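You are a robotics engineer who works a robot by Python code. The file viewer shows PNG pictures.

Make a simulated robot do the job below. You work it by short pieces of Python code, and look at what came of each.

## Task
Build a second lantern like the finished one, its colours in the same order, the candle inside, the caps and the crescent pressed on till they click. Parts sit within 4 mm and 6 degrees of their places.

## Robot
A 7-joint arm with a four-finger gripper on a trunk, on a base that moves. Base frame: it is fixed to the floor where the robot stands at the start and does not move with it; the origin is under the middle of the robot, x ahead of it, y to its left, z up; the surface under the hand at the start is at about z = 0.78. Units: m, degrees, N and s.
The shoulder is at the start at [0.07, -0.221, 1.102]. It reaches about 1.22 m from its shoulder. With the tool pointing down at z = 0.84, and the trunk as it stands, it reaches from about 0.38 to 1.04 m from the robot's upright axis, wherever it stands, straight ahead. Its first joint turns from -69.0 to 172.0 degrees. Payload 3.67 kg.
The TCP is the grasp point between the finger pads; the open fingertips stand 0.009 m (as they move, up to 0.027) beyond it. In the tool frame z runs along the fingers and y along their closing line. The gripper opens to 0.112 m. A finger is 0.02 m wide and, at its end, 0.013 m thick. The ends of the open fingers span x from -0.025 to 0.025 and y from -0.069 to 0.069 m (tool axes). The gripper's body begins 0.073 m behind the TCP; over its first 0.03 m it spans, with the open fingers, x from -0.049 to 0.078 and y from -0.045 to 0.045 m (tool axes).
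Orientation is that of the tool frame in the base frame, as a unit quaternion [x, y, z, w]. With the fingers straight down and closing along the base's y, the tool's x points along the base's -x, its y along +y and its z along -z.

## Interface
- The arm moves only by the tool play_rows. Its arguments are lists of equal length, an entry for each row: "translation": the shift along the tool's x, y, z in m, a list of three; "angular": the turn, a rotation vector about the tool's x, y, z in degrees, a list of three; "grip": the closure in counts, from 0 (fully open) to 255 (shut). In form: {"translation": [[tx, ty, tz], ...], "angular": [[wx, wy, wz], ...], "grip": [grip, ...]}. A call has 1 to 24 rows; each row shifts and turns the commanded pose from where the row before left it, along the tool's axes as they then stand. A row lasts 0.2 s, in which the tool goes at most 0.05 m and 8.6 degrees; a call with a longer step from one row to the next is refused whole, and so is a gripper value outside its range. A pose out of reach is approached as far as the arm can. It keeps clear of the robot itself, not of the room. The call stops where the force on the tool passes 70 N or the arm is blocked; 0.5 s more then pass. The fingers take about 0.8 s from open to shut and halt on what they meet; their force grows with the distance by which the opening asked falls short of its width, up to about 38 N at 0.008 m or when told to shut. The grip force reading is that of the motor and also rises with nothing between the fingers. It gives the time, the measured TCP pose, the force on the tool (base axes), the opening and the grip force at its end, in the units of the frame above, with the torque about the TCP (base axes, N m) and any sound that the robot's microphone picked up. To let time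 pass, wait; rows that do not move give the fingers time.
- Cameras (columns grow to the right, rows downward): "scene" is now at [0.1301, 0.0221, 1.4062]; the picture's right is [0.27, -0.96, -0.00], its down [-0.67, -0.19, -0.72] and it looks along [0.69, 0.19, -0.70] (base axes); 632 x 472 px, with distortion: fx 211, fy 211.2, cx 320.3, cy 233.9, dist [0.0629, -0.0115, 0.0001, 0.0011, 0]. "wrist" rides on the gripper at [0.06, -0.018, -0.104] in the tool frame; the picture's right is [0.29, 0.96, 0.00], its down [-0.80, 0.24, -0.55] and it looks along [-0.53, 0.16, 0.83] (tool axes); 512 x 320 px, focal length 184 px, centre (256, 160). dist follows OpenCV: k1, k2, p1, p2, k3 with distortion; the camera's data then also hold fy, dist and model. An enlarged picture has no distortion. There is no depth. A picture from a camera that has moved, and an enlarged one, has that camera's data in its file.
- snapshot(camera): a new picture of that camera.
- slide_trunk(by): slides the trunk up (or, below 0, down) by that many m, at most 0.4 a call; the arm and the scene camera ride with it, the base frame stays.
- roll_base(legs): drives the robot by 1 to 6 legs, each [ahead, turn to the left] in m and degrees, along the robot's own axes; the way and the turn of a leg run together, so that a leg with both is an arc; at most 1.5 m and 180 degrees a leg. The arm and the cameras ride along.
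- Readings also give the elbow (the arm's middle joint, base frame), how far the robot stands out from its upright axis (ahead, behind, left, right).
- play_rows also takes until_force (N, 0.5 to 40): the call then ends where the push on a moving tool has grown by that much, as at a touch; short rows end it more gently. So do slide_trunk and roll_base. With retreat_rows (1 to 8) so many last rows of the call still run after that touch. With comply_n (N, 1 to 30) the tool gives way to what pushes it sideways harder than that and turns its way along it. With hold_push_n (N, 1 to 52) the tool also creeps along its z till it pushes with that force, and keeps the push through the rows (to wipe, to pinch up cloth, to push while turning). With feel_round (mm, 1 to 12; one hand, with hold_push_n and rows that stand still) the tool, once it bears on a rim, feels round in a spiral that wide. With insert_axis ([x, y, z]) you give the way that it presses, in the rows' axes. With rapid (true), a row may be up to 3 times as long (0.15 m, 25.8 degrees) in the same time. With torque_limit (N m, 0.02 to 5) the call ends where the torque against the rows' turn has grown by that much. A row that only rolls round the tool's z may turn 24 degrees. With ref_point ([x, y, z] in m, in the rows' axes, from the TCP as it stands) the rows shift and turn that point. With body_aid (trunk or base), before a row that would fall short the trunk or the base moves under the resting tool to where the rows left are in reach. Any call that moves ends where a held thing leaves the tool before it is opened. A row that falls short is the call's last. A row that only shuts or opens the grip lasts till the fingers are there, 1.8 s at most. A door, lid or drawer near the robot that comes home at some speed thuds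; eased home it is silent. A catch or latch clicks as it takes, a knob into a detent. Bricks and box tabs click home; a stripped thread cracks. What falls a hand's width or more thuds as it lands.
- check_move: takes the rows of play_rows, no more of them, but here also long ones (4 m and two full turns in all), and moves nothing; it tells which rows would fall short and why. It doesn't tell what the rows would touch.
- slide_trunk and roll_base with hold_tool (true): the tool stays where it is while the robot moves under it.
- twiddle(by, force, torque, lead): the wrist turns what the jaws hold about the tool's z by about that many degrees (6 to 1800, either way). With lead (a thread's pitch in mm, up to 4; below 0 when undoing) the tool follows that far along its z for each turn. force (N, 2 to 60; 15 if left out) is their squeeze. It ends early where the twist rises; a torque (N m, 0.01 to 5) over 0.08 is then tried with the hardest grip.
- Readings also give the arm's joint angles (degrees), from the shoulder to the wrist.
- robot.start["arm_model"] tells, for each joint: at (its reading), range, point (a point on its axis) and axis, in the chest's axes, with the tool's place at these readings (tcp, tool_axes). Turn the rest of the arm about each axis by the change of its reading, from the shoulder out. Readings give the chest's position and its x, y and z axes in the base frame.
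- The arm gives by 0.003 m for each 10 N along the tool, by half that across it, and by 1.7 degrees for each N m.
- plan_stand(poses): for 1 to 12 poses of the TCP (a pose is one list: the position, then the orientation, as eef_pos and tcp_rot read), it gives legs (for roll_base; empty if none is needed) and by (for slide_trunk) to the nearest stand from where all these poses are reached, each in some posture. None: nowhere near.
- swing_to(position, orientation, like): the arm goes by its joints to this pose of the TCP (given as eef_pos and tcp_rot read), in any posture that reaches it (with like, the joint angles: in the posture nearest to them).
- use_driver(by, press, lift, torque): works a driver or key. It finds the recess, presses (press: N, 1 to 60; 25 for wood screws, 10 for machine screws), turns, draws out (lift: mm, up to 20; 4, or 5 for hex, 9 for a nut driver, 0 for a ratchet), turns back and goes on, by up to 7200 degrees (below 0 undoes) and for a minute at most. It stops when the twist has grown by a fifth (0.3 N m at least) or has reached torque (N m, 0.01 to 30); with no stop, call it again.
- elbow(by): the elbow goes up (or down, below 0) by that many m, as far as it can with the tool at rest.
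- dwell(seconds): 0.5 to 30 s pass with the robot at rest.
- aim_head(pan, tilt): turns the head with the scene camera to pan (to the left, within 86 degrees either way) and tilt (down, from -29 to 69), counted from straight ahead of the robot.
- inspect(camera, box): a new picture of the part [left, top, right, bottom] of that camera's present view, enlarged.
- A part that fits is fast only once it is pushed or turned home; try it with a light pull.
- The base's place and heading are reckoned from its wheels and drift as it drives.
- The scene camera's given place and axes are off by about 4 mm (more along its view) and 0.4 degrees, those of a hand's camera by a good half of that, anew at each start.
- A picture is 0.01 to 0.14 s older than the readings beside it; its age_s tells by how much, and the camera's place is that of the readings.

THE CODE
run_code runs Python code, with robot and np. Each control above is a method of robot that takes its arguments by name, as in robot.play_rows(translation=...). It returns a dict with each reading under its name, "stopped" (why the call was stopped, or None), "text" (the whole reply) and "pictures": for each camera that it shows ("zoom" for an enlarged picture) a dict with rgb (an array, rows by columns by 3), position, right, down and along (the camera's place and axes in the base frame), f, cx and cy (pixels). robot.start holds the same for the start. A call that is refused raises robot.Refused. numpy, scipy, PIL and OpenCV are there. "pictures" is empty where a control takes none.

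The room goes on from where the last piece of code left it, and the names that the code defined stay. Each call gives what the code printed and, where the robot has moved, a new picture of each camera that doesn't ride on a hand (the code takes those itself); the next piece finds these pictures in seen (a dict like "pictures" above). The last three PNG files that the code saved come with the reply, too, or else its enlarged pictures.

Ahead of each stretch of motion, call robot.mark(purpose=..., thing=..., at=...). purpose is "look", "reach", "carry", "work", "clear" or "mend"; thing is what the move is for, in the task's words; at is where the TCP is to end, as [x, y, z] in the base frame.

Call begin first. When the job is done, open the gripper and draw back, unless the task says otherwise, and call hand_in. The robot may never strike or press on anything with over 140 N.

Request:
begin()

```text
The code runs in /workdir/runs/start0.
time_s: 0.0
eef_pos: [0.4025, 0.3575, 1.1186]
tcp_rot: [0.0, 1.0, 0.001, -0.001]
force: [0.2, -0.5, 0.1]
ft_torque: [-0.05, 0.01, 0.0]
grip_width: 0.1117
grasp_force: 0.0
joint angles: [117.7, -8.3, 96.2, 98.6, 117.3, 87.7, -72.1]
elbow: [0.5164, -0.1106, 1.3443]
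trunk travel left (down, up): [-0.55, 0.29]
robot x, y, heading: [0.0028, 0.0006, 0.1]
stands out: [0.611, 0.28, 0.435, 0.3]
chest position: [-0.0009, 0.0007, 1.1014]
chest axes: [[1.0, 0.0, -0.0002], [0.0, 1.0, 0.0], [0.0002, 0.0, 1.0]]
head pan, tilt: [15.5, 44.1]
at 0 s; pictures: scene
```

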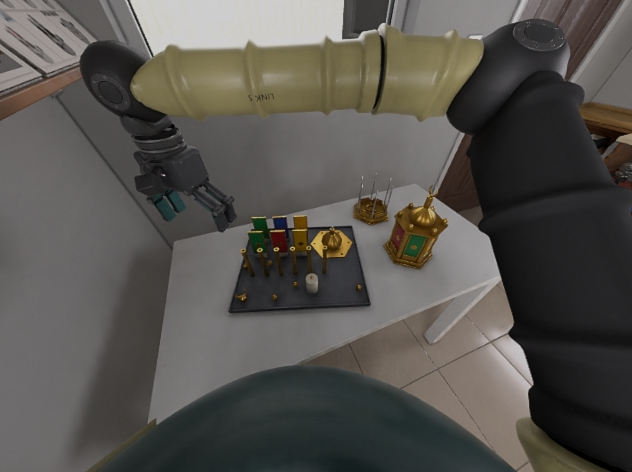

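```python
print(robot.start.keys())
print(robot.start['arm_model'])
for k,v in robot.start['pictures'].items():
    print(k,{a:b for a,b in v.items() if a!='rgb'})
from PIL import Image
def zoom(box,name,cam='scene'):
    r=robot.inspect(camera=cam,box=box)
    p=r['pictures']['zoom']
    Image.fromarray(p['rgb']).save(name+'.png')
    print(name,p['rgb'].shape,{a:b for a,b in p.items() if a!='rgb'})
    return p
z1=zoom([220,200,380,320],'z1')
z2=zoom([340,160,460,280],'z2')
z3=zoom([225,205,315,295],'z3')
```

```text
dict_keys(['stopped', 'text', 'time_s', 'eef_pos', 'tcp_rot', 'force', 'ft_torque', 'grip_width', 'grasp_force', 'joint angles', 'elbow', 'trunk travel left (down, up)', 'robot x, y, heading', 'stands out', 'chest position', 'chest axes', 'head pan, tilt', 'pictures', 'arm_model'])
{'at': [117.66, -8.34, 96.25, 98.56, 117.29, 87.74, -72.08], 'range': [[-66.0, 170.0], [-23.0, 147.0], [-147.0, 147.0], [2.0, 144.0], [-164.0, 164.0], [-115.0, 115.0], [-172.0, 172.0]], 'point': [[0.0698, -0.1362, 0.0001], [0.0698, -0.2215, 0.0001], [0.2065, -0.1988, 0.0718], [0.519, -0.1101, 0.2401], [0.5026, 0.0466, 0.2508], [0.4025, 0.357, 0.238], [0.4026, 0.357, 0.183]], 'axis': [[0.0, -1.0, 0.0], [0.4644, 0.0, -0.8856], [0.8763, 0.145, 0.4595], [-0.4476, -0.1076, 0.8877], [-0.3066, 0.951, -0.0393], [-0.9518, -0.3068, -0.0007], [0.0007, 0.0003, -1.0]], 'slides': [False, False, False, False, False, False, False], 'tcp': [0.4027, 0.357, 0.0165], 'tool_axes': [[-1.0, 0.0009, -0.0007], [0.0009, 1.0, 0.0003], [0.0007, 0.0003, -1.0]]}
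scene {'position': array([0.1301, 0.0221, 1.4062]), 'right': array([ 2.668e-01, -9.637e-01, -1.000e-04]), 'down': array([-0.6714, -0.1858, -0.7174]), 'along': array([ 0.6914,  0.1915, -0.6966]), 'f': 211.0, 'cx': 320.3, 'cy': 233.9, 'fy': 211.2, 'dist': array([ 0.0629, -0.0115,  0.0001,  0.0011,  0.    ]), 'model': 'radial', 'age_s': 0.022}
wrist {'position': array([0.3422, 0.3405, 1.2216]), 'right': array([-2.880e-01,  9.577e-01,  5.000e-04]), 'down': array([0.7968, 0.2393, 0.5549]), 'along': array([ 0.5312,  0.1602, -0.832 ]), 'f': 184.2, 'cx': 256.0, 'cy': 160.0, 'age_s': 0.024}
z1 (472, 632, 3) {'position': array([0.1301, 0.0221, 1.4062]), 'right': array([ 2.668e-01, -9.637e-01, -1.000e-04]), 'down': array([-0.6714, -0.1858, -0.7174]), 'along': array([ 0.6914,  0.1915, -0.6966]), 'f': 838.4, 'cx': 394.9, 'cy': 134.2, 'age_s': 0.022}
z2 (472, 632, 3) {'position': array([0.1301, 0.0221, 1.4062]), 'right': array([ 2.668e-01, -9.637e-01, -1.000e-04]), 'down': array([-0.6714, -0.1858, -0.7174]), 'along': array([ 0.6914,  0.1915, -0.6966]), 'f': 836.8, 'cx': 7.3, 'cy': 290.4, 'age_s': 0.022}
z3 (472, 632, 3) {'position': array([0.1301, 0.0221, 1.4062]), 'right': array([ 2.668e-01, -9.637e-01, -1.000e-04]), 'down': array([-0.6714, -0.1858, -0.7174]), 'along': array([ 0.6914,  0.1915, -0.6966]), 'f': 1113.1, 'cx': 578.4, 'cy': 151.8, 'age_s': 0.022}
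at 0 s; pictures: z1.png, z2.png, z3.png
```

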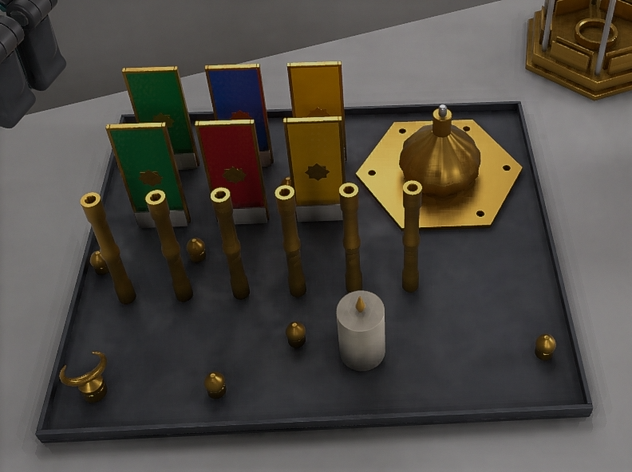

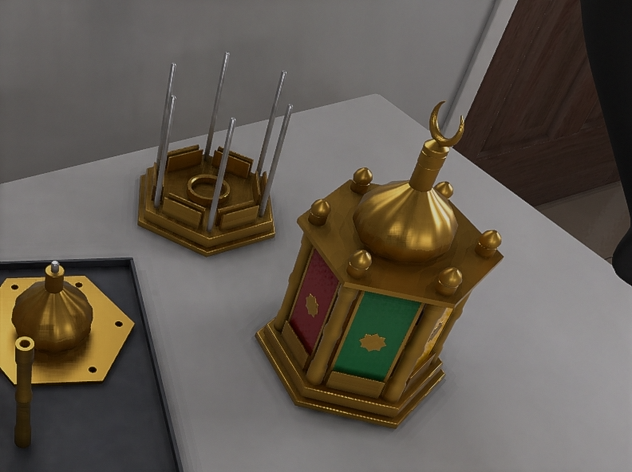

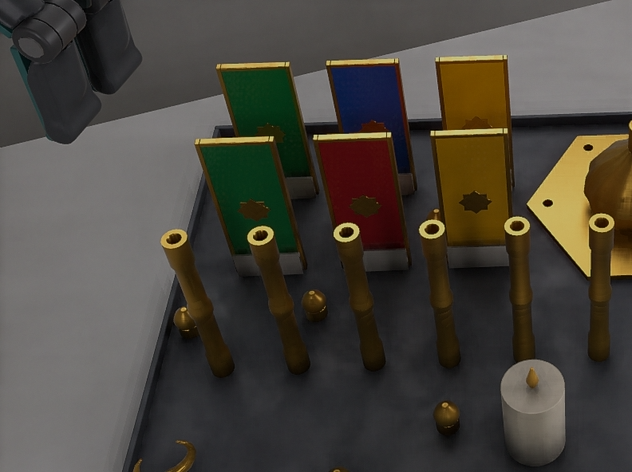

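```python
z4=zoom([345,165,400,230],'z4')
z5=zoom([380,180,455,275],'z5')
Image.fromarray(robot.start['pictures']['wrist']['rgb']).resize((1024,640),Image.LANCZOS).save('w0.png')
```

```text
z4 (472, 632, 3) {'position': array([0.1301, 0.0221, 1.4062]), 'right': array([ 2.668e-01, -9.637e-01, -1.000e-04]), 'down': array([-0.6714, -0.1858, -0.7174]), 'along': array([ 0.6914,  0.1915, -0.6966]), 'f': 1545.0, 'cx': -62.9, 'cy': 500.4, 'age_s': 0.022}
z5 (472, 632, 3) {'position': array([0.1301, 0.0221, 1.4062]), 'right': array([ 2.668e-01, -9.637e-01, -1.000e-04]), 'down': array([-0.6714, -0.1858, -0.7174]), 'along': array([ 0.6914,  0.1915, -0.6966]), 'f': 1059.5, 'cx': -162.5, 'cy': 267.9, 'age_s': 0.022}
at 0 s; pictures: z4.png, z5.png, w0.png
```

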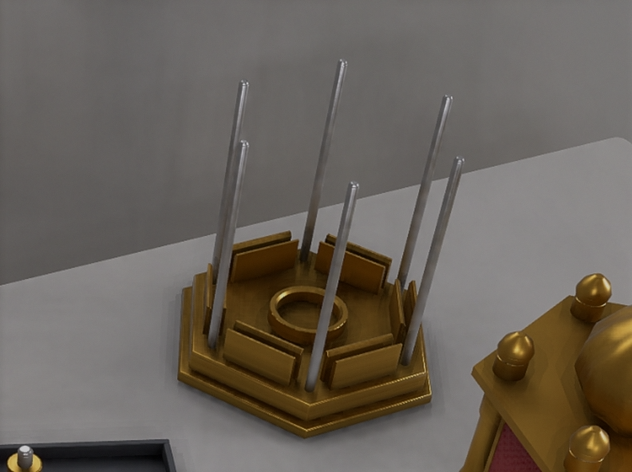

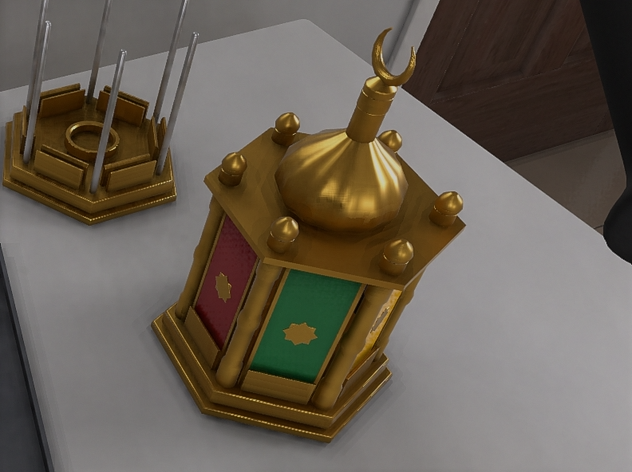

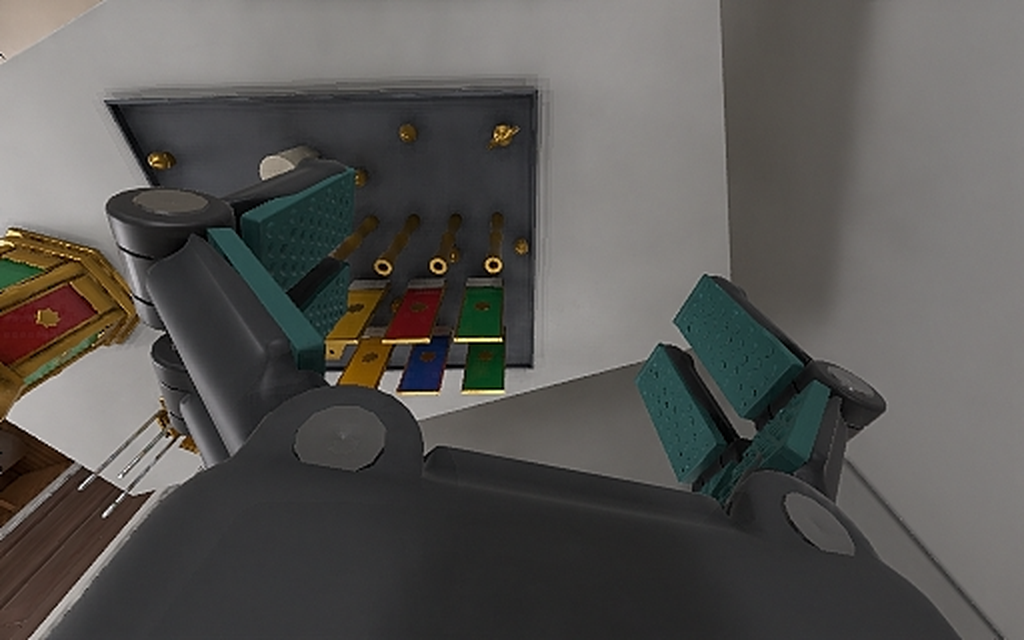

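```python
import cv2, pickle
from scipy.spatial.transform import Rotation as Rot
def ray(p,u,v):
    if 'dist' in p and p.get('dist') is not None:
        K=np.array([[p['f'],0,p['cx']],[0,p.get('fy',p['f']),p['cy']],[0,0,1]])
        x,y=cv2.undistortPoints(np.array([[[u,v]]],float),K,np.array(p['dist']))[0,0]
    else:
        x=(u-p['cx'])/p['f'];y=(v-p['cy'])/p['f']
    d=np.array(p['along'])+x*np.array(p['right'])+y*np.array(p['down'])
    return np.array(p['position']),d/np.linalg.norm(d)
def onz(p,u,v,z):
    o,d=ray(p,u,v); return o+d*(z-o[2])/d[2]
def proj(p,X):
    X=np.atleast_2d(X)-p['position']
    z=X@p['along']; x=X@p['right']/z; y=X@p['down']/z
    return np.stack([p['cx']+p['f']*x,p['cy']+p['f']*y],-1)
def tri(obs):
    A=np.zeros((3,3));b=np.zeros(3);rs=[]
    for p,u,v in obs:
        o,d=ray(p,u,v);M=np.eye(3)-np.outer(d,d);A+=M;b+=M@o;rs.append((o,M))
    X=np.linalg.solve(A,b)
    return X,[round(1000*np.linalg.norm(M@(X-o)),2) for o,M in rs]
def zoom(box,name,cam='scene',up=1):
    r=robot.inspect(camera=cam,box=[int(b) for b in box])
    p=r['pictures']['zoom']
    im=Image.fromarray(p['rgb'])
    if up!=1: im=im.resize((im.width*up,im.height*up),Image.BICUBIC)
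    im.save(name+'.png')
    print(name,p['rgb'].shape,p['f'],p['cx'],p['cy'])
    return p
np.set_printoptions(precision=4,suppress=True,linewidth=160)
w1=zoom([160,90,280,200],'w1','wrist')
w2=zoom([0,100,110,265],'w2','wrist')
w3=zoom([160,40,280,115],'w3','wrist')
```

```text
w1 (320, 512, 3) 536.0 360.7 203.6
w2 (320, 512, 3) 357.3 496.5 116.4
w3 (320, 512, 3) 786.1 409.6 512.0
at 0 s; pictures: w1.png, w2.png, w3.png
```

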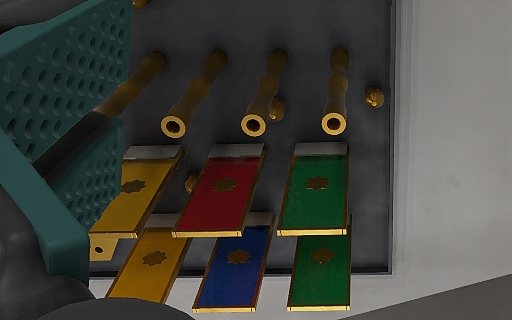

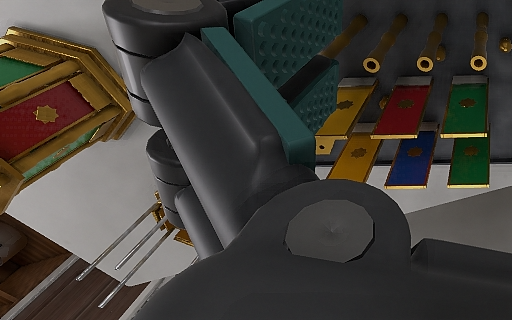

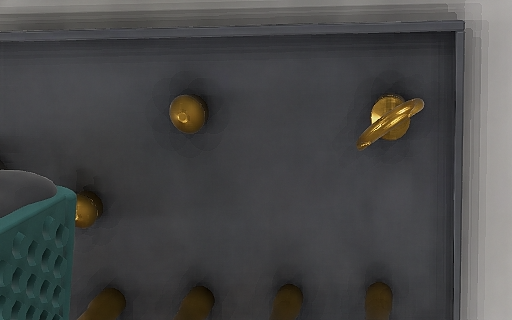

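```python
print('posts')
for a,b in zip([(175,238),(261,236),(346,232)],[(334,124),(253,125),(173,127)]):
    print(tri([(z3,*a),(w1,*b)]))
print('panel tops green front',tri([(z3,196,141),(w1,347,232)]),tri([(z3,273,139),(w1,276,233)]))
print('panel tops red front',tri([(z3,315,136),(w1,242,234)]),tri([(z3,390,135),(w1,173,235)]))
print('panel tops green back',tri([(z3,218,66),(w1,350,308)]),tri([(z3,290,64),(w1,288,309)]))
print('panel tops blue back',tri([(z3,326,62),(w1,255,310)]),tri([(z3,398,61),(w1,193,311)]))
print('cap tip',tri([(z1,215,375),(w3,184,117)]))
print('rod tops',tri([(z4,244,83),(w2,105,305)]),tri([(z4,244,143),(w2,77,279)]),tri([(z4,353,184),(w2,116,268)]))
print('tray corner',tri([(z1,38,434),(w3,462,24)]))
for nm,pt in dict(a=(305,436),b=(179,378),c=(431,402)).items(): print(nm,onz(z4,*pt,0.78))
print('ring',onz(z4,308,308,0.81))
print('lantern',onz(z5,330,440,0.78),onz(z5,205,415,0.78),onz(z5,152,325,0.78))
```

```text
posts
(array([0.4856, 0.3665, 0.9141]), [np.float64(0.31), np.float64(0.31)])
(array([0.5002, 0.3181, 0.9148]), [np.float64(0.55), np.float64(0.55)])
(array([0.5153, 0.2705, 0.9162]), [np.float64(0.48), np.float64(0.48)])
panel tops green front (array([0.5652, 0.3978, 0.9123]), [np.float64(0.69), np.float64(0.69)]) (array([0.578 , 0.3491, 0.9152]), [np.float64(1.07), np.float64(1.07)])
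panel tops red front (array([0.589 , 0.3257, 0.9126]), [np.float64(0.2), np.float64(0.2)]) (array([0.6021, 0.2787, 0.9142]), [np.float64(0.78), np.float64(0.78)])
panel tops green back (array([0.6358, 0.4203, 0.9135]), [np.float64(0.74), np.float64(0.74)]) (array([0.6511, 0.3735, 0.9133]), [np.float64(0.72), np.float64(0.72)])
panel tops blue back (array([0.6568, 0.3485, 0.9162]), [np.float64(0.75), np.float64(0.75)]) (array([0.6726, 0.3017, 0.9152]), [np.float64(1.04), np.float64(1.04)])
cap tip (array([0.423 , 0.252 , 0.8053]), [np.float64(0.9), np.float64(0.9)])
rod tops (array([0.8153, 0.0585, 1.0269]), [np.float64(6.34), np.float64(6.34)]) (array([0.761 , 0.0518, 1.0291]), [np.float64(4.32), np.float64(4.32)]) (array([ 0.8746, -0.0026,  0.9515]), [np.float64(0.24), np.float64(0.24)])
tray corner (array([0.3485, 0.3682, 0.7899]), [np.float64(0.04), np.float64(0.04)])
a [ 0.8654 -0.0063  0.78  ]
b [0.8998 0.0763 0.78  ]
c [ 0.9184 -0.0787  0.78  ]
ring [0.9538 0.0057 0.81  ]
lantern [ 0.674  -0.1986  0.78  ] [ 0.6733 -0.1105  0.78  ] [ 0.7556 -0.067   0.78  ]
at 0 s; pictures: none, as the robot has not moved
```

```python
g1=zoom([130,140,250,240],'g1')
g2=zoom([310,130,440,260],'g2','wrist',2)
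g3=zoom([50,70,200,220],'g3','wrist',2)
S=robot.start['pictures']['scene']
for pt in [(173,241),(415,184),(500,280),(300,363),(150,420),(430,340)]: print(pt,onz(S,*pt,0.78))
```

```text
g1 (472, 632, 3) 1014.0 922.7 443.2
g2 (320, 512, 3) 453.5 -36.9 73.8
g3 (320, 512, 3) 393.0 535.5 192.0
(173, 241) [0.5542 0.7544 0.78  ]
(415, 184) [ 1.2712 -0.2034  0.78  ]
(500, 280) [ 0.6984 -0.4475  0.78  ]
(300, 363) [0.2772 0.1175 0.78  ]
(150, 420) [0.0961 0.3961 0.78  ]
(430, 340) [ 0.4283 -0.2085  0.78  ]
at 0 s; pictures: g1.png, g2.png, g3.png
```

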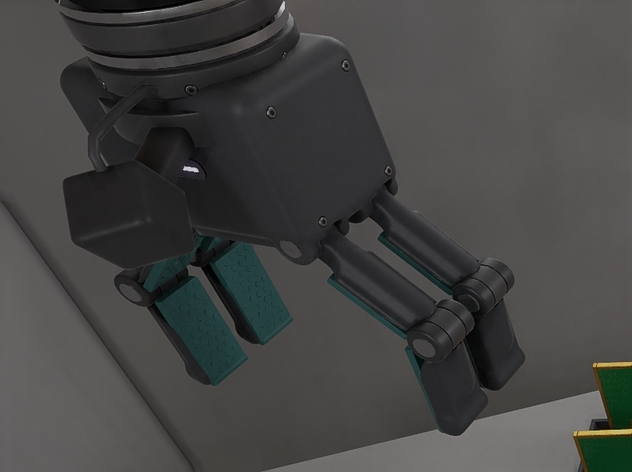

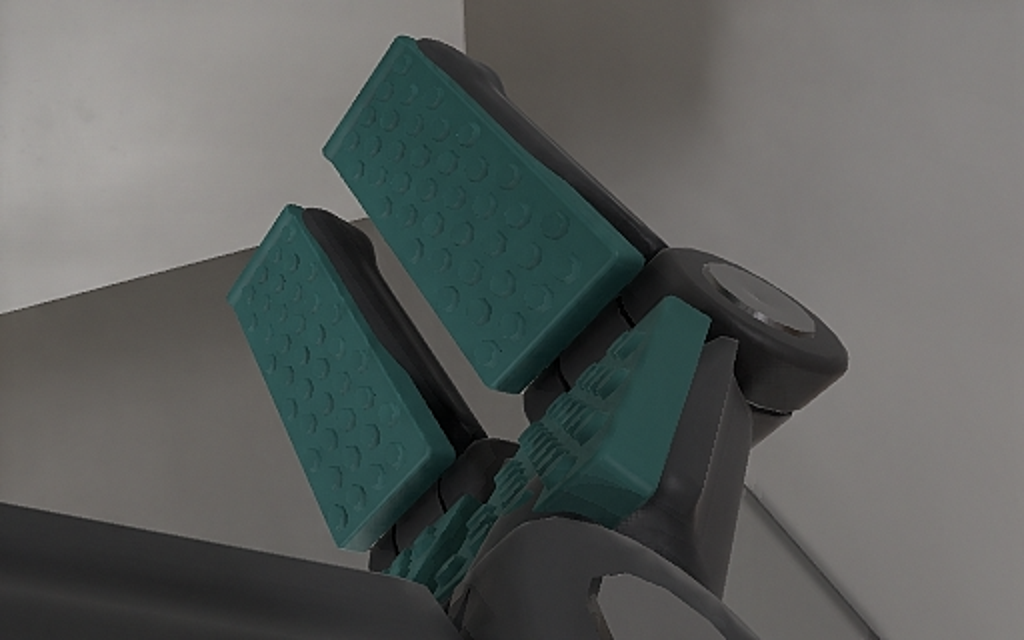

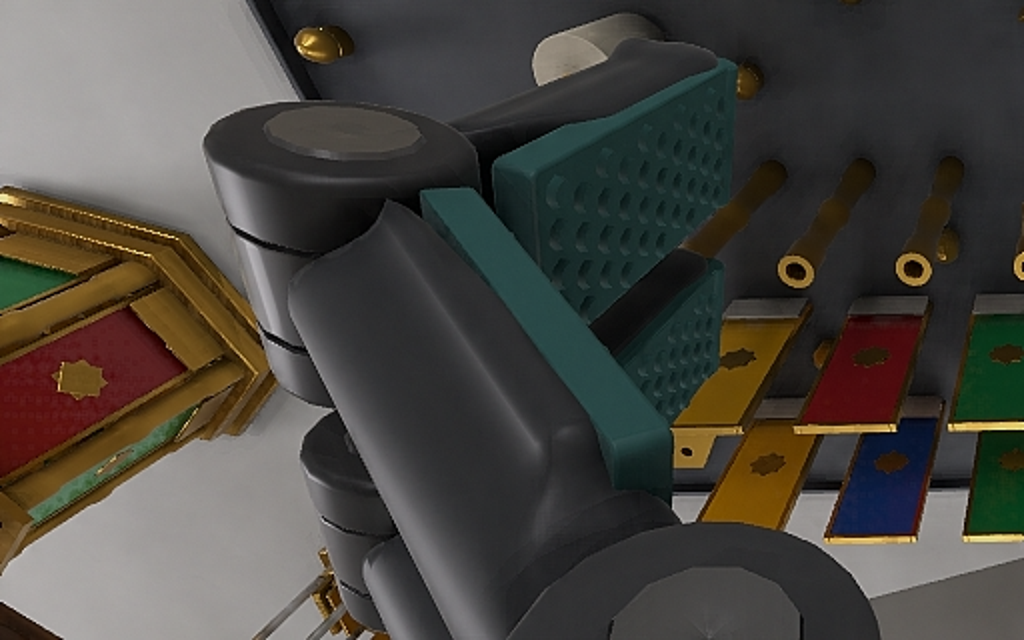

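```python
def Rq(q): return Rot.from_quat(q).as_matrix()
P0=np.array(robot.start['eef_pos']);R0=Rq(robot.start['tcp_rot'])
def ontool(p,u,v,y,P=P0,R=R0):
    o,d=ray(p,u,v); o=R.T@(o-P); d=R.T@d
    return o+d*(y-o[1])/d[1]
for pt in [(398,38),(324,150),(628,272),(495,390),(287,207),(228,298),(440,462),(340,548)]:
    print(pt,ontool(g2,pt[0]/2,pt[1]/2,0.056))
for pt in [(736,62),(735,195),(535,180),(722,265)]:
    print(pt,ontool(g3,pt[0]/2,pt[1]/2,-0.056))
# hex fit
from scipy.optimize import least_squares
tops=[(343,61),(448,97),(460,159),(354,184),(245,143),(244,83)]
bots=[(305,260),(402,287),(405,363),(310,389),(213,345),None]
def hexp(cx,cy,r,a,z): 
    an=np.radians(a-60*np.arange(6)); return np.stack([cx+r*np.cos(an),cy+r*np.sin(an),np.full(6,z)],1)
for zb in [0.795,0.80,0.805]:
    def res(x):
        T=proj(z4,hexp(x[0],x[1],x[2],x[3],x[4]));B=proj(z4,hexp(x[0],x[1],x[2],x[3],zb))
        return np.concatenate([(T-np.array(tops)).ravel(),(B[:5]-np.array(bots[:5])).ravel()])
    s=least_squares(res,[0.95,0,0.068,10,0.95]);print(zb,s.x,np.abs(s.fun).max())
    print(hexp(*s.x), proj(w2,hexp(*s.x)))
```

```text
(398, 38) [0.0272 0.056  0.0014]
(324, 150) [0.0091 0.056  0.0015]
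(628, 272) [ 0.0278  0.056  -0.0439]
(495, 390) [ 0.0106  0.056  -0.0424]
(287, 207) [-0.0012  0.056   0.0014]
(228, 298) [-0.0196  0.056   0.0012]
(440, 462) [ 0.0006  0.056  -0.0436]
(340, 548) [-0.0176  0.056  -0.042 ]
(736, 62) [ 0.0234 -0.056   0.0163]
(735, 195) [ 0.0015 -0.056   0.0195]
(535, 180) [ 0.0237 -0.056  -0.0343]
(722, 265) [-0.0094 -0.056   0.0154]
0.795 [0.9627 0.0046 0.0695 7.3811 0.9398] 7.687631086515182
[[ 1.0316  0.0135  0.9398]
 [ 1.0049 -0.0506  0.9398]
 [ 0.936  -0.0596  0.9398]
 [ 0.8938 -0.0043  0.9398]
 [ 0.9206  0.0598  0.9398]
 [ 0.9895  0.0687  0.9398]] [[162.9531 321.4799]
 [110.7338 306.0703]
 [ 88.8449 278.972 ]
 [126.328  268.2087]
 [183.2026 287.0835]
 [197.9351 313.0524]]
0.8 [0.9559 0.0047 0.0689 7.3811 0.9436] 7.6876310070753675
[[ 1.0243  0.0136  0.9436]
 [ 0.9978 -0.05    0.9436]
 [ 0.9294 -0.0589  0.9436]
 [ 0.8876 -0.0041  0.9436]
 [ 0.9141  0.0595  0.9436]
 [ 0.9824  0.0683  0.9436]] [[160.0373 321.6923]
 [107.4189 306.2153]
 [ 85.1506 278.9817]
 [122.7358 268.1587]
 [180.0895 287.136 ]
 [195.1169 313.2288]]
0.805 [0.9491 0.0049 0.0683 7.3811 0.9474] 7.687630935606592
[[ 1.0169  0.0136  0.9474]
 [ 0.9906 -0.0494  0.9474]
 [ 0.9228 -0.0582  0.9474]
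 [ 0.8814 -0.0039  0.9474]
 [ 0.9076  0.0592  0.9474]
 [ 0.9754  0.0679  0.9474]] [[157.0441 321.9104]
 [104.0145 306.3643]
 [ 81.3536 278.9917]
 [119.0427 268.1073]
 [176.8907 287.1899]
 [192.2234 313.4099]]
at 0 s; pictures: none, as the robot has not moved
```

```python
print(s.fun.reshape(-1,2))
a1=zoom([308,222,358,262],'a1',up=2)
a2=zoom([290,265,335,300],'a2',up=2)
Image.fromarray(z4['rgb'][30:460,150:470]).resize((960,1290),Image.BICUBIC).save('a3.png')
```

```text
[[ 0.2898  0.1924]
 [ 1.1611 -0.1926]
 [ 0.8821  0.2598]
 [ 0.9233  0.6905]
 [-0.8351  0.2458]
 [ 0.121  -0.5364]
 [-0.8005 -3.308 ]
 [-3.6143  7.6876]
 [ 1.2947 -2.2775]
 [ 0.5302 -1.6028]
 [-0.4299 -1.1445]]
a1 (472, 632, 3) 2495.9 166.0 140.7
a2 (472, 632, 3) 2877.8 422.2 -423.3
at 0 s; pictures: a1.png, a2.png, a3.png
```

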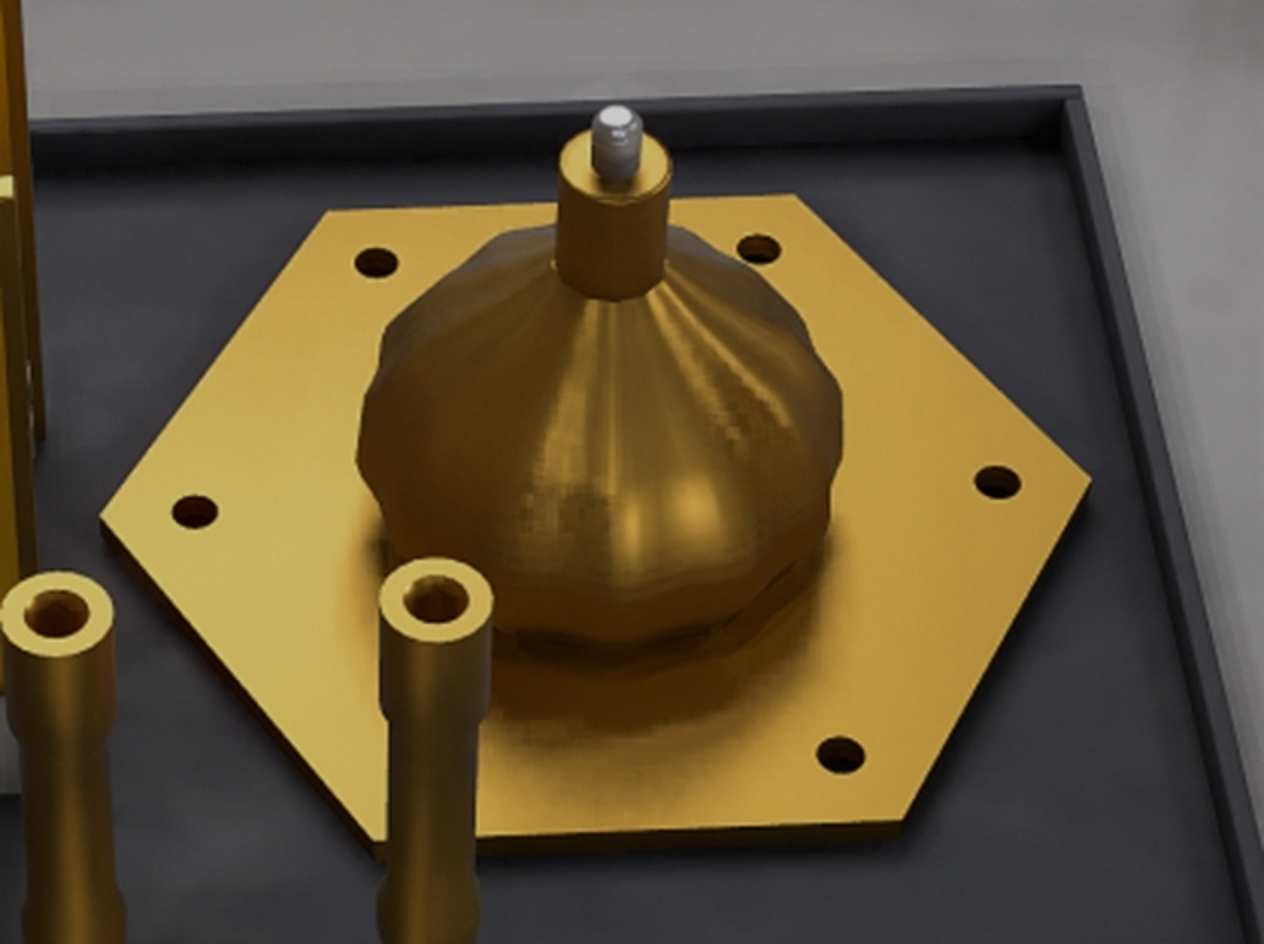

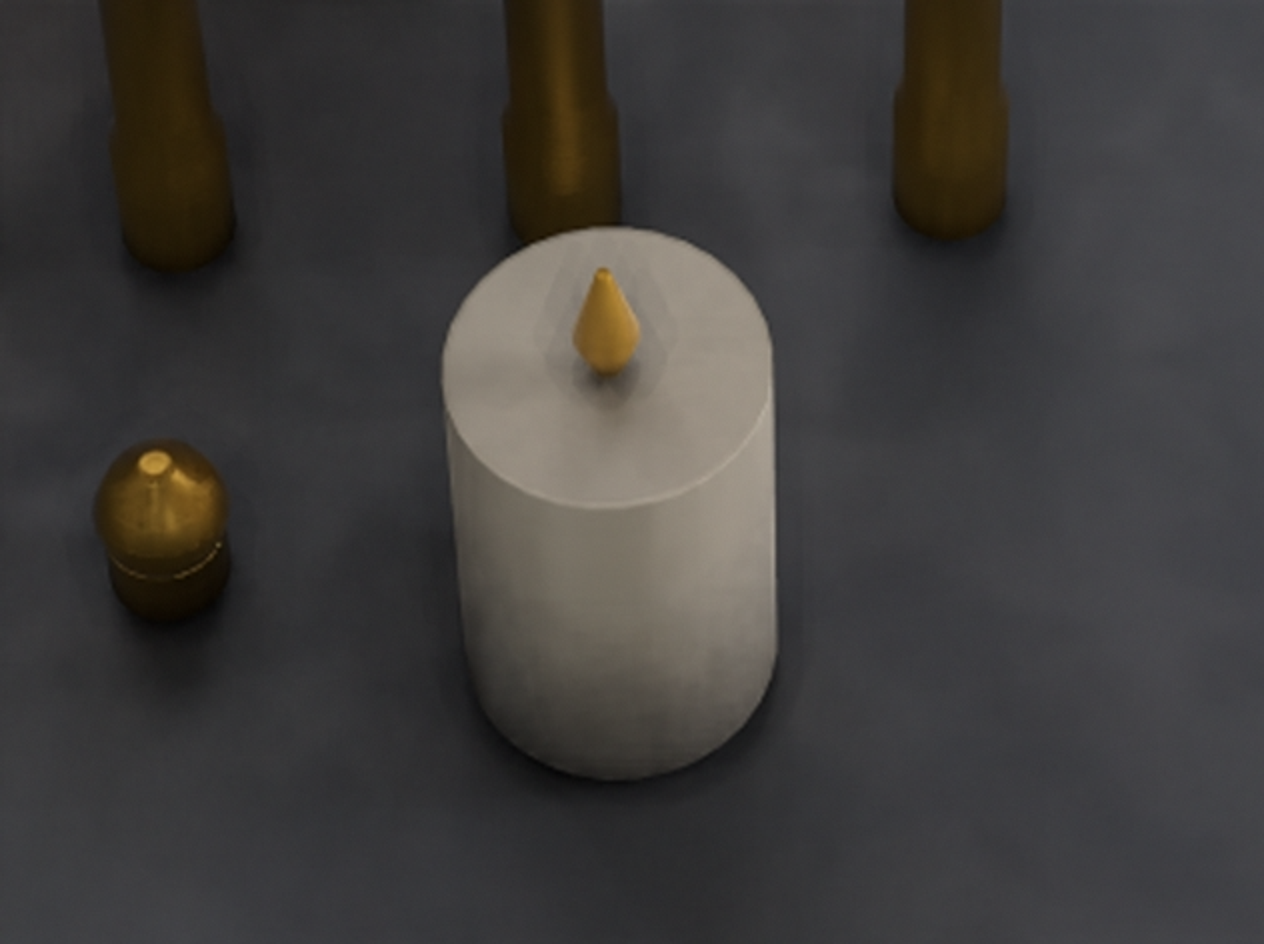

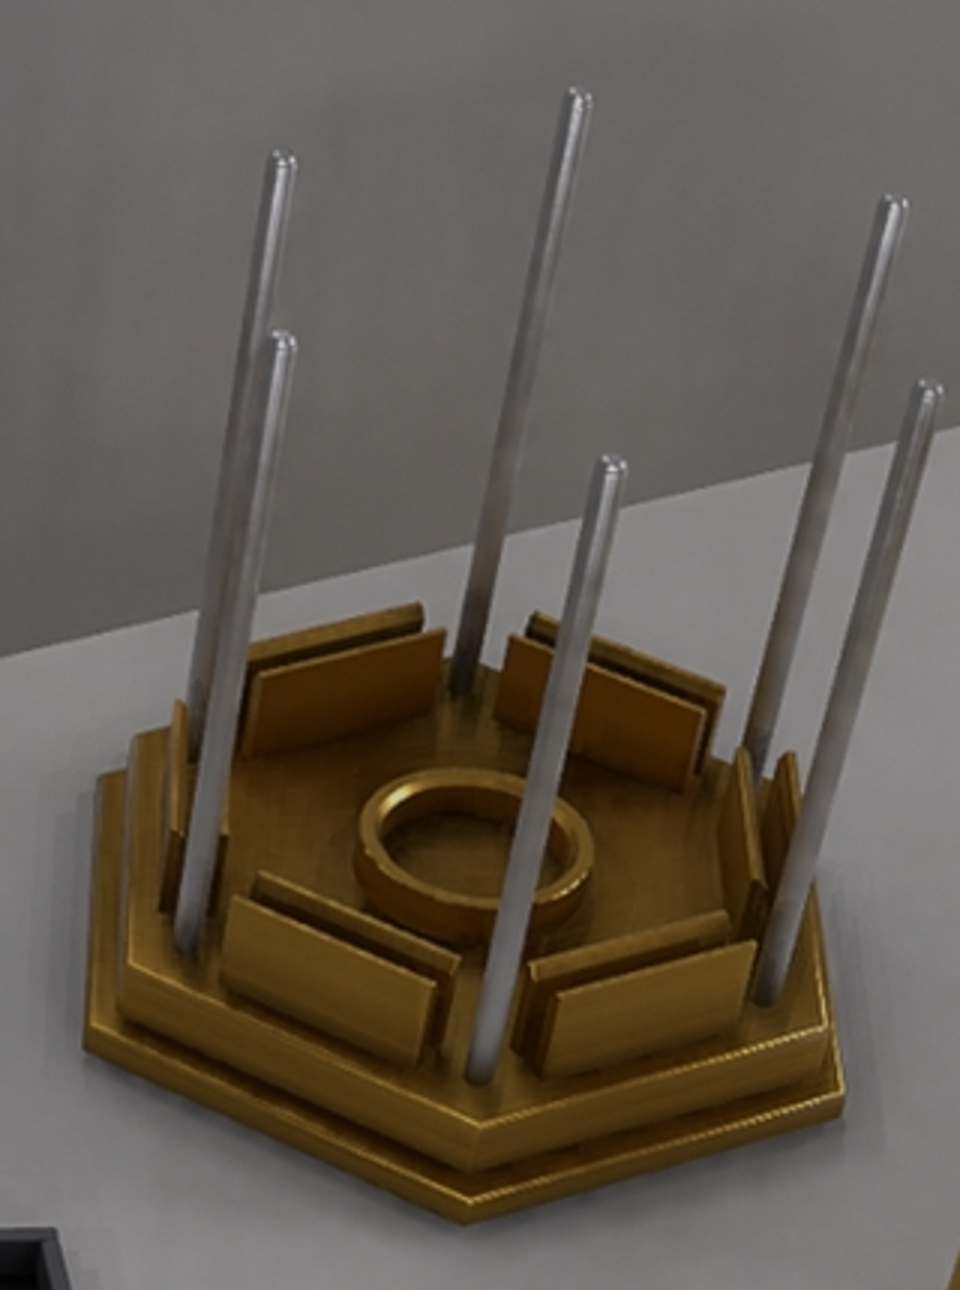

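```python
W0=robot.start['pictures']['wrist']
for pt in [(720,0),(729,260),(420,421),(640,366),(0,62),(95,0)]: print('w',pt,onz(W0,pt[0]/2,pt[1]/2,0.78))
print('leg foot',onz(S,431,343,0.0),onz(S,423,335,0.0))
def onaxis(p,u,v,xy):
    o,d=ray(p,u,v); t=((np.array(xy)-o[:2])@d[:2])/(d[:2]@d[:2]); return o+t*d
print('lantern top',onaxis(z5,388,30,(0.752,-0.155)),onaxis(z5,381,85,(0.752,-0.155)))
H=np.array([onz(a1,u/2,v/2,0.789) for u,v in [(376,262),(759,248),(997,482),(840,754),(195,511)]])
print(H,np.linalg.norm(np.diff(H,axis=0),axis=1),(H[2]+H[4])/2)
c=(H[2]+H[4])/2
print('neck',[onaxis(a1,u/2,v/2,c[:2]) for u,v in [(616,116),(615,163),(610,262)]])
b=onz(a2,620/2,645/2,0.784);print('candle',b,onaxis(a2,608/2,367/2,b[:2]),onaxis(a2,602/2,270/2,b[:2]))
def quat(psi): # look azimuth psi (direction of tool -x), fingers down
    return (Rot.from_euler('z',psi,degrees=True)*Rot.from_quat([0,1,0,0])).as_quat()
poses=[[1.024,0.014,1.10,*quat(-90)],[1.024,0.014,0.93,*quat(-90)],[0.955,0.005,0.86,*quat(-90)],[0.385,0.35,0.81,*quat(-90)],[0.515,0.03,0.81,*quat(-90)]]
print(robot.plan_stand(poses=[[float(x) for x in p] for p in poses]))
d=R0.T@(np.array([1.024,0.014,1.10])-P0)
print(robot.check_move(translation=[d.tolist()],angular=[[0,0,90]],grip=[0]))
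```

```text
w (720, 0) [0.2334 0.5062 0.78  ]
w (729, 260) [0.4532 0.6687 0.78  ]
w (420, 421) [0.8757 0.3318 0.78  ]
w (640, 366) [0.6495 0.6433 0.78  ]
w (0, 62) [ 0.4772 -0.1434  0.78  ]
w (95, 0) [ 0.3977 -0.0397  0.78  ]
leg foot [ 0.7831 -0.4995  0.    ] [ 0.8185 -0.4573  0.    ]
lantern top [ 0.7539 -0.148   1.0656] [ 0.7517 -0.1562  1.0291]
[[0.7496 0.1855 0.789 ]
 [0.7713 0.1205 0.789 ]
 [0.7256 0.0694 0.789 ]
 [0.6589 0.0833 0.789 ]
 [0.6827 0.1992 0.789 ]] [0.0686 0.0685 0.0682 0.1183] [0.7041 0.1343 0.789 ]
neck [array([0.7041, 0.1346, 0.8763]), array([0.7041, 0.1344, 0.8662]), array([0.7042, 0.1343, 0.8443])]
candle [0.4876 0.1497 0.784 ] [0.4876 0.1494 0.8437] [0.4876 0.1495 0.8629]
{'stopped': None, 'text': 'legs: [[0.225, 0.0]]\nby: 0.2', 'legs': [[0.225, 0.0]], 'by': 0.2, 'pictures': {}}
{'stopped': None, 'text': 'would fall short: row 1 (row 1: the arm is stretched; short by 0.005 m and 1.0 degrees; the last pose is in reach with the trunk moved by 0.05 m; with body_aid the robot looks for a place from which the rows are in reach)', 'would fall short': 'row 1 (row 1: the arm is stretched; short by 0.005 m and 1.0 degrees; the last pose is in reach with the trunk moved by 0.05 m; with body_aid the robot looks for a place from which the rows are in reach)', 'pictures': {}}
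at 0 s; pictures: scene
```

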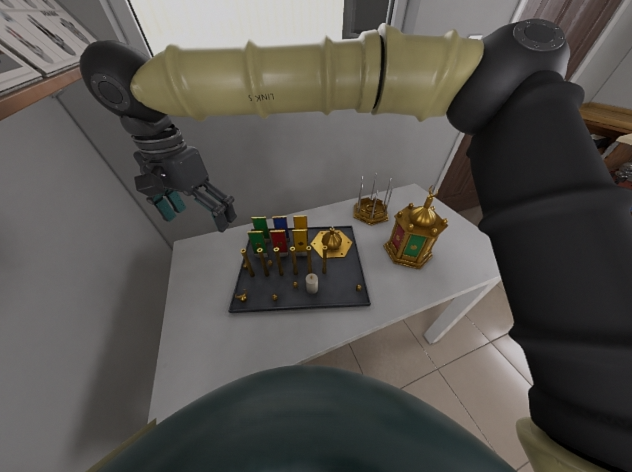

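```python
LAST=dict(robot.start)
def show(r,extra=True):
    global LAST
    LAST=r
    R=Rq(r['tcp_rot']); psi=np.degrees(np.arctan2(-R[1,0],-R[0,0]))
    print('t',r['time_s'],'pos',r['eef_pos'],'psi %.2f'%psi,'zaxis',R[:,2],'F',r['force'],'T',r['ft_torque'],'w',r['grip_width'],'gf',r['grasp_force'],'stop',r['stopped'])
    if extra: print('   q',r['joint angles'],'elbow',r['elbow'],'chest',r['chest position'])
    known={'stopped','text','time_s','eef_pos','tcp_rot','force','ft_torque','grip_width','grasp_force','joint angles','elbow','trunk travel left (down, up)','robot x, y, heading','stands out','chest position','chest axes','head pan, tilt','pictures'}
    for k in r:
        if k not in known: print('   **',k,r[k])
    return r
robot.mark(purpose='reach',thing='candle',at=[0.4876,0.1495,0.852])
r=show(robot.roll_base(legs=[[0.07,8]]))
print(r['text'])
```

```text
t 1.5 pos [0.4179, 0.4152, 1.1182] psi 8.26 zaxis [-0.0001  0.002  -1.    ] F [-0.4, 0.5, -0.8] T [-0.01, 0.0, 0.03] w 0.1117 gf 0.1 stop None
   q [117.7, -8.3, 96.3, 98.5, 117.3, 87.8, -72.1] elbow [0.6024, -0.0291, 1.3398] chest [0.0694, 0.0046, 1.1022]
time_s: 1.5
eef_pos: [0.4179, 0.4152, 1.1182]
tcp_rot: [-0.072, 0.997, 0.001, 0.0]
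force: [-0.4, 0.5, -0.8]
ft_torque: [-0.01, 0.0, 0.03]
grip_width: 0.1117
grasp_force: 0.1
joint angles: [117.7, -8.3, 96.3, 98.5, 117.3, 87.8, -72.1]
elbow: [0.6024, -0.0291, 1.3398]
trunk travel left (down, up): [-0.55, 0.29]
robot x, y, heading: [0.0686, 0.0043, 8.0]
stands out: [0.611, 0.28, 0.435, 0.3]
chest position: [0.0694, 0.0046, 1.1022]
chest axes: [[0.99, 0.1411, 0.0001], [-0.1411, 0.99, 0.0001], [-0.0001, -0.0001, 1.0]]
head pan, tilt: [15.5, 44.1]
at 2 s; pictures: scene
```

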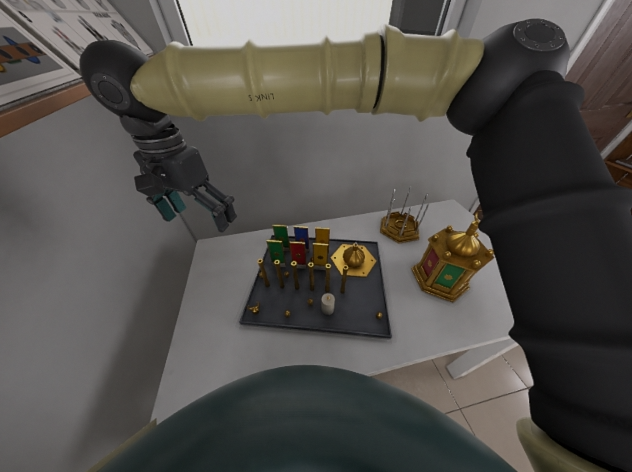

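```python
from scipy.ndimage import map_coordinates, gaussian_filter
from scipy.optimize import minimize
from PIL import ImageDraw
def snap(cam): return robot.snapshot(camera=cam)['pictures'][cam]
def projd(p,X):
    X=np.atleast_2d(X)-p['position']; z=X@p['along']; x=X@p['right']/z; y=X@p['down']/z
    if p.get('dist') is not None:
        k1,k2,p1,p2,k3=p['dist']; r2=x*x+y*y; k=1+k1*r2+k2*r2**2+k3*r2**3
        x,y=x*k+2*p1*x*y+p2*(r2+2*x*x), y*k+p1*(r2+2*y*y)+2*p2*x*y
    return np.stack([p['cx']+p['f']*x,p['cy']+p['f']*y],-1)
def zat(cam,X,mag=6,full=None):
    full=full or snap(cam)
    h,w=full['rgb'].shape[:2]
    u,v=projd(full,X)[0]; bw,bh=w/mag,h/mag
    l=np.clip(u-bw/2,0,w-bw); t=np.clip(v-bh/2,0,h-bh)
    p=robot.inspect(camera=cam,box=[int(l),int(t),int(l+bw),int(t+bh)])['pictures']['zoom']
    p['cam']=cam
    return p
def sample(p,X,ch=None):
    uv=proj(p,X.reshape(-1,3)); im=p['rgb'].astype(float)
    out=np.stack([map_coordinates(im[...,c],[uv[:,1]+PIX,uv[:,0]+PIX],order=1,mode='constant') for c in range(3)],-1)
    return out.reshape(X.shape[:-1]+(3,))
PIX=-0.5
def rect(p,C,half=0.012,n=200):
    g=(np.arange(n)+0.5)/n*2*half-half
    X=np.stack([C[0]-g[:,None]+0*g[None,:],C[1]-g[None,:]+0*g[:,None],np.full((n,n),C[2])],-1)
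    return sample(p,X)
def fitcirc(p,C,radii,signs,search=0.006,d=0.0005):
    an=np.linspace(0,2*np.pi,48,endpoint=False);U=np.stack([np.cos(an),np.sin(an),0*an],1)
    g=gaussian_filter(p['rgb'].astype(float)[...,:2].mean(-1),0.6)
    def val(X):
        uv=proj(p,X.reshape(-1,3)); return map_coordinates(g,[uv[:,1]+PIX,uv[:,0]+PIX],order=1,mode='nearest').reshape(X.shape[:-1])
    def score(Cs,rr):
        s=0
        for r_,sg in zip(rr,signs):
            df=sg*(val(Cs[:,None]+U*(r_+d))-val(Cs[:,None]+U*(r_-d)))
            s=s+(np.sign(df)*np.sqrt(np.abs(df))).mean(1)
        return s
    gx=np.arange(-search,search+1e-9,0.0004);Cs=np.array([[C[0]+a,C[1]+b,C[2]] for a in gx for b in gx])
    sc=score(Cs,radii);c0=Cs[sc.argmax()]
    o=minimize(lambda x:-score(np.array([[c0[0]+x[0]*1e-3,c0[1]+x[1]*1e-3,C[2]]]),np.array(radii)+x[2:]*1e-3)[0],np.zeros(2+len(radii)),method='Nelder-Mead',options=dict(initial_simplex=np.vstack([np.zeros(2+len(radii)),0.3*np.eye(2+len(radii))]),xatol=0.005,fatol=1e-4))
    return np.array([c0[0]+o.x[0]*1e-3,c0[1]+o.x[1]*1e-3,C[2]]),np.array(radii)+o.x[2:]*1e-3,-o.fun
def sheet(tiles,name,cols=6):
    h=max(t.shape[0] for t in tiles);w=max(t.shape[1] for t in tiles);rows=(len(tiles)+cols-1)//cols
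    im=np.zeros((rows*h,min(cols,len(tiles))*w,3),np.uint8)
    for i,t in enumerate(tiles): im[i//cols*h:i//cols*h+t.shape[0],i%cols*w:i%cols*w+t.shape[1]]=np.clip(t,0,255)
    Image.fromarray(im).save(name+'.png')
def tile(p,C,rr,label,half=0.011,n=160):
    t=np.ascontiguousarray(np.clip(rect(p,C,half,n),0,255).astype(np.uint8))
    for r_ in rr:
        for a in np.linspace(0,2*np.pi,16,endpoint=False):
            cv2.circle(t,(int(n/2+r_/half*n/2*np.cos(a)),int(n/2+r_/half*n/2*np.sin(a))),1,(0,255,255),-1)
    cv2.putText(t,label,(2,12),0,0.42,(255,255,255),1);return t
F={}
for k in range(6): F['post%d'%k]=np.array([0.4856+0.0149*k,0.3665-0.0478*k,0.9145])
rc=np.array([0.7041,0.1343,0.789]);a0=np.degrees(np.arctan2(H[0,1]-rc[1],H[0,0]-rc[0]))
for k,X in enumerate(hexp(rc[0],rc[1],0.0684,a0,0.789)): F['hole%d'%k]=X
OBS=[]
def addobs(name,view,p,X,sig=1.0):
    o=np.array(p['position']);Rm=np.stack([p['right'],p['down'],p['along']],1)
    v=Rm.T@(X-o)
    U_,_,Vt=np.linalg.svd(Rm); Rm=U_@Vt
    OBS[:]=[ob for ob in OBS if not(ob['name']==name and ob['view']==view)]
    OBS.append(dict(name=name,view=view,cam='scene' if view[0]=='s' else 'wrist',o=o,R=Rm,xy=v[:2]/v[2],sig=sig))
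def measure(cam,view,names,pics=None,search=0.006,minscore=3):
    full=snap(cam) if pics is None else None;tiles=[]
    for nm in names:
        if pics is None:
            u,v=projd(full,F[nm])[0];h,w=full['rgb'].shape[:2]
            if not(3<u<w-3 and 3<v<h-3): continue
            p=zat(cam,F[nm],6,full)
        else: p=pics[nm]
        if nm.startswith('post'): C,rr,sc=fitcirc(p,F[nm],[0.0039,0.0072],[1,-1],search);ok=sc>2*minscore+2
        else: C,rr,sc=fitcirc(p,F[nm],[0.0039],[1],search);ok=sc>minscore+2
        print(view,nm,C,rr*1000,round(sc,1),ok)
        if ok: addobs(nm,view,p,C)
        tiles.append(tile(p,C,rr,view+' '+nm+(' ok' if ok else ' NO')))
    return tiles
posts=['post%d'%k for k in range(6)];holes=['hole%d'%k for k in range(6)]
T=measure('scene','s1',posts+holes)+measure('wrist','w1',posts+holes)
sheet(T,'m')
Image.fromarray(snap('wrist')['rgb']).resize((1024,640),Image.LANCZOS).save('w.png')
```

```text
s1 post0 [0.4846 0.365  0.9145] [4.1876 7.4983] 16.5 True
s1 post1 [0.5004 0.3174 0.9145] [4.1824 7.5818] 20.7 True
s1 post2 [0.5162 0.2696 0.9145] [4.1933 7.5932] 21.8 True
s1 post3 [0.532  0.2218 0.9145] [4.2192 7.5795] 21.6 True
s1 post4 [0.5478 0.1741 0.9145] [4.1719 7.5642] 21.0 True
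s1 post5 [0.5636 0.1263 0.9145] [4.2259 7.5092] 19.3 True
s1 hole0 [0.7495 0.1838 0.789 ] [3.7259] 9.9 True
s1 hole1 [0.7711 0.119  0.789 ] [3.7109] 9.6 True
s1 hole2 [0.7256 0.0679 0.789 ] [3.7742] 9.6 True
s1 hole3 [0.6588 0.0818 0.789 ] [3.7801] 10.0 True
s1 hole4 [0.6382 0.1504 0.789 ] [2.1272] 4.1 False
s1 hole5 [0.6827 0.1976 0.789 ] [3.747] 10.2 True
w1 post0 [0.4857 0.3633 0.9145] [4.2078 7.579 ] 19.0 True
w1 post1 [0.5011 0.3151 0.9145] [4.1906 7.5808] 20.3 True
w1 post2 [0.5102 0.2713 0.9145] [3.924  7.2581] 2.5 False
w1 post3 [0.531  0.2176 0.9145] [3.7243 6.3889] 5.3 False
w1 post4 [0.547  0.1702 0.9145] [3.6454 7.2686] 6.6 False
w1 post5 [0.5632 0.1218 0.9145] [4.2357 7.6148] 16.7 True
w1 hole0 [0.7467 0.1887 0.789 ] [4.6771] 1.6 False
w1 hole1 [0.7762 0.1215 0.789 ] [3.7746] 0.6 False
w1 hole2 [0.7241 0.0637 0.789 ] [4.0222] 1.7 False
w1 hole3 [0.6531 0.0856 0.789 ] [4.2686] 1.6 False
w1 hole4 [0.6348 0.1515 0.789 ] [3.3161] 3.0 False
w1 hole5 [0.685  0.1929 0.789 ] [4.2808] 1.9 False
at 2 s; pictures: m.png, w.png
```

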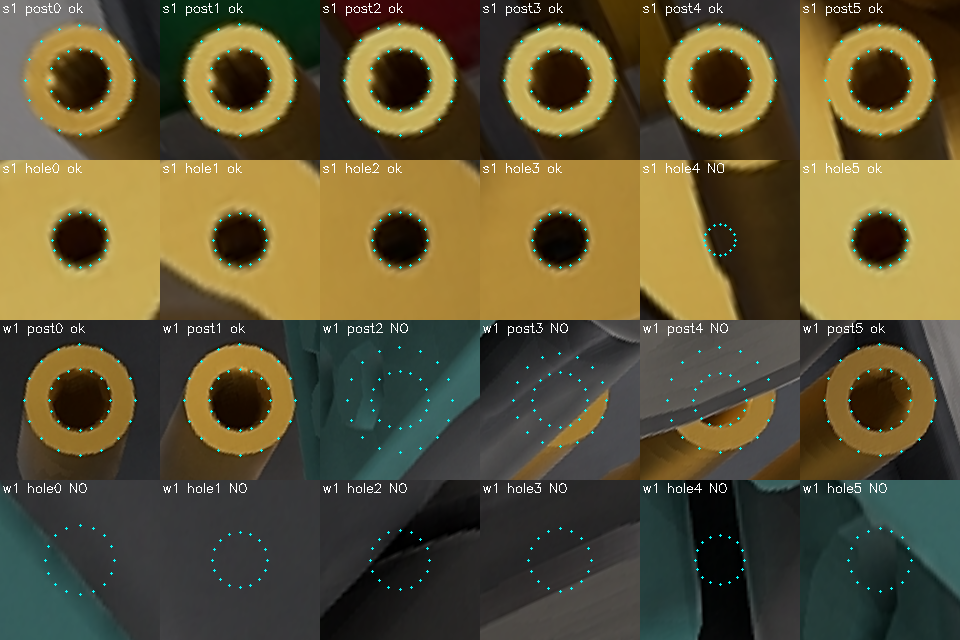

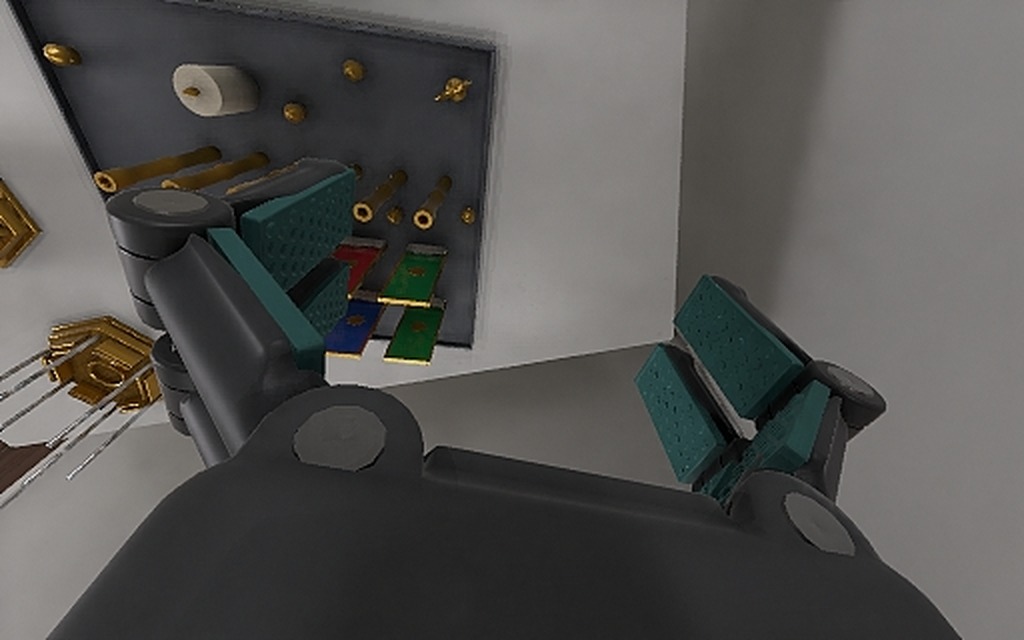

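```python
for k,pt in enumerate([(96,253),(196,241),(296,325),(215,375),(546,337),(288,179)]):
    F['cap%d'%k]=onz(z1,*pt,0.806)
F['flame']=np.array([0.4876,0.1485,0.863]);F['pin']=np.array([0.7041,0.133,0.8763])
F['cres']=onz(z1,92,385,0.80)
for k,X in enumerate(hexp(0.9559,0.0047,0.0684,7.38,0.9436)): F['rod%d'%k]=X
caps=['cap%d'%k for k in range(6)];rods=['rod%d'%k for k in range(6)]
for k in caps+['cres']: print(k,F[k])
PICS={}
def grab(cam,view,names,mag=6):
    full=snap(cam);h,w=full['rgb'].shape[:2];out=PICS.setdefault(view,{});out['full']=full
    for nm in names:
        if (F[nm]-full['position'])@full['along']<0.02: continue
        u,v=projd(full,F[nm])[0]
        if 3<u<w-3 and 3<v<h-3: out[nm]=zat(cam,F[nm],mag,full)
    return out
def crop(p,X,label,half=30,up=4,mark=True):
    u,v=proj(p,X)[0]
    M=np.array([[up,0,(half-(u+PIX))*up-0.5],[0,up,(half-(v+PIX))*up-0.5]])
    t=cv2.warpAffine(p['rgb'],M,(2*half*up,2*half*up),flags=cv2.INTER_CUBIC)
    c=half*up
    if mark:
        for a,b in [((c-14,c),(c-6,c)),((c+6,c),(c+14,c)),((c,c-14),(c,c-6)),((c,c+6),(c,c+14))]: cv2.line(t,a,b,(0,255,255),1)
    cv2.putText(t,label,(2,12),0,0.45,(255,255,255),1);return t
A=grab('scene','s1',caps+rods+['flame','pin','cres']);B=grab('wrist','w1',caps+rods+['flame','pin','cres'])
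sheet([crop(A[k],F[k],'s1 '+k,30,3) for k in A if k!='full'],'m1')
sheet([crop(B[k],F[k],'w1 '+k,45,2) for k in B if k!='full'],'m2')
pp=zat('scene',[0.63,0.31,0.86],6);PICS['s1']['panels']=pp
Image.fromarray(pp['rgb']).resize((1264,944),Image.BICUBIC).save('m3.png')
PICS['s1']['base']=zat('scene',[0.955,0.005,0.87],6)
PICS['s1']['lant']=zat('scene',[0.752,-0.155,0.92],4)
```

```text
cap0 [0.5069 0.4046 0.806 ]
cap1 [0.5434 0.3241 0.806 ]
cap2 [0.4841 0.2056 0.806 ]
cap3 [0.4236 0.2515 0.806 ]
cap4 [0.5282 0.0034 0.806 ]
cap5 [0.6377 0.2707 0.806 ]
cres [0.3923 0.3442 0.8   ]
at 2 s; pictures: m1.png, m2.png, m3.png
```

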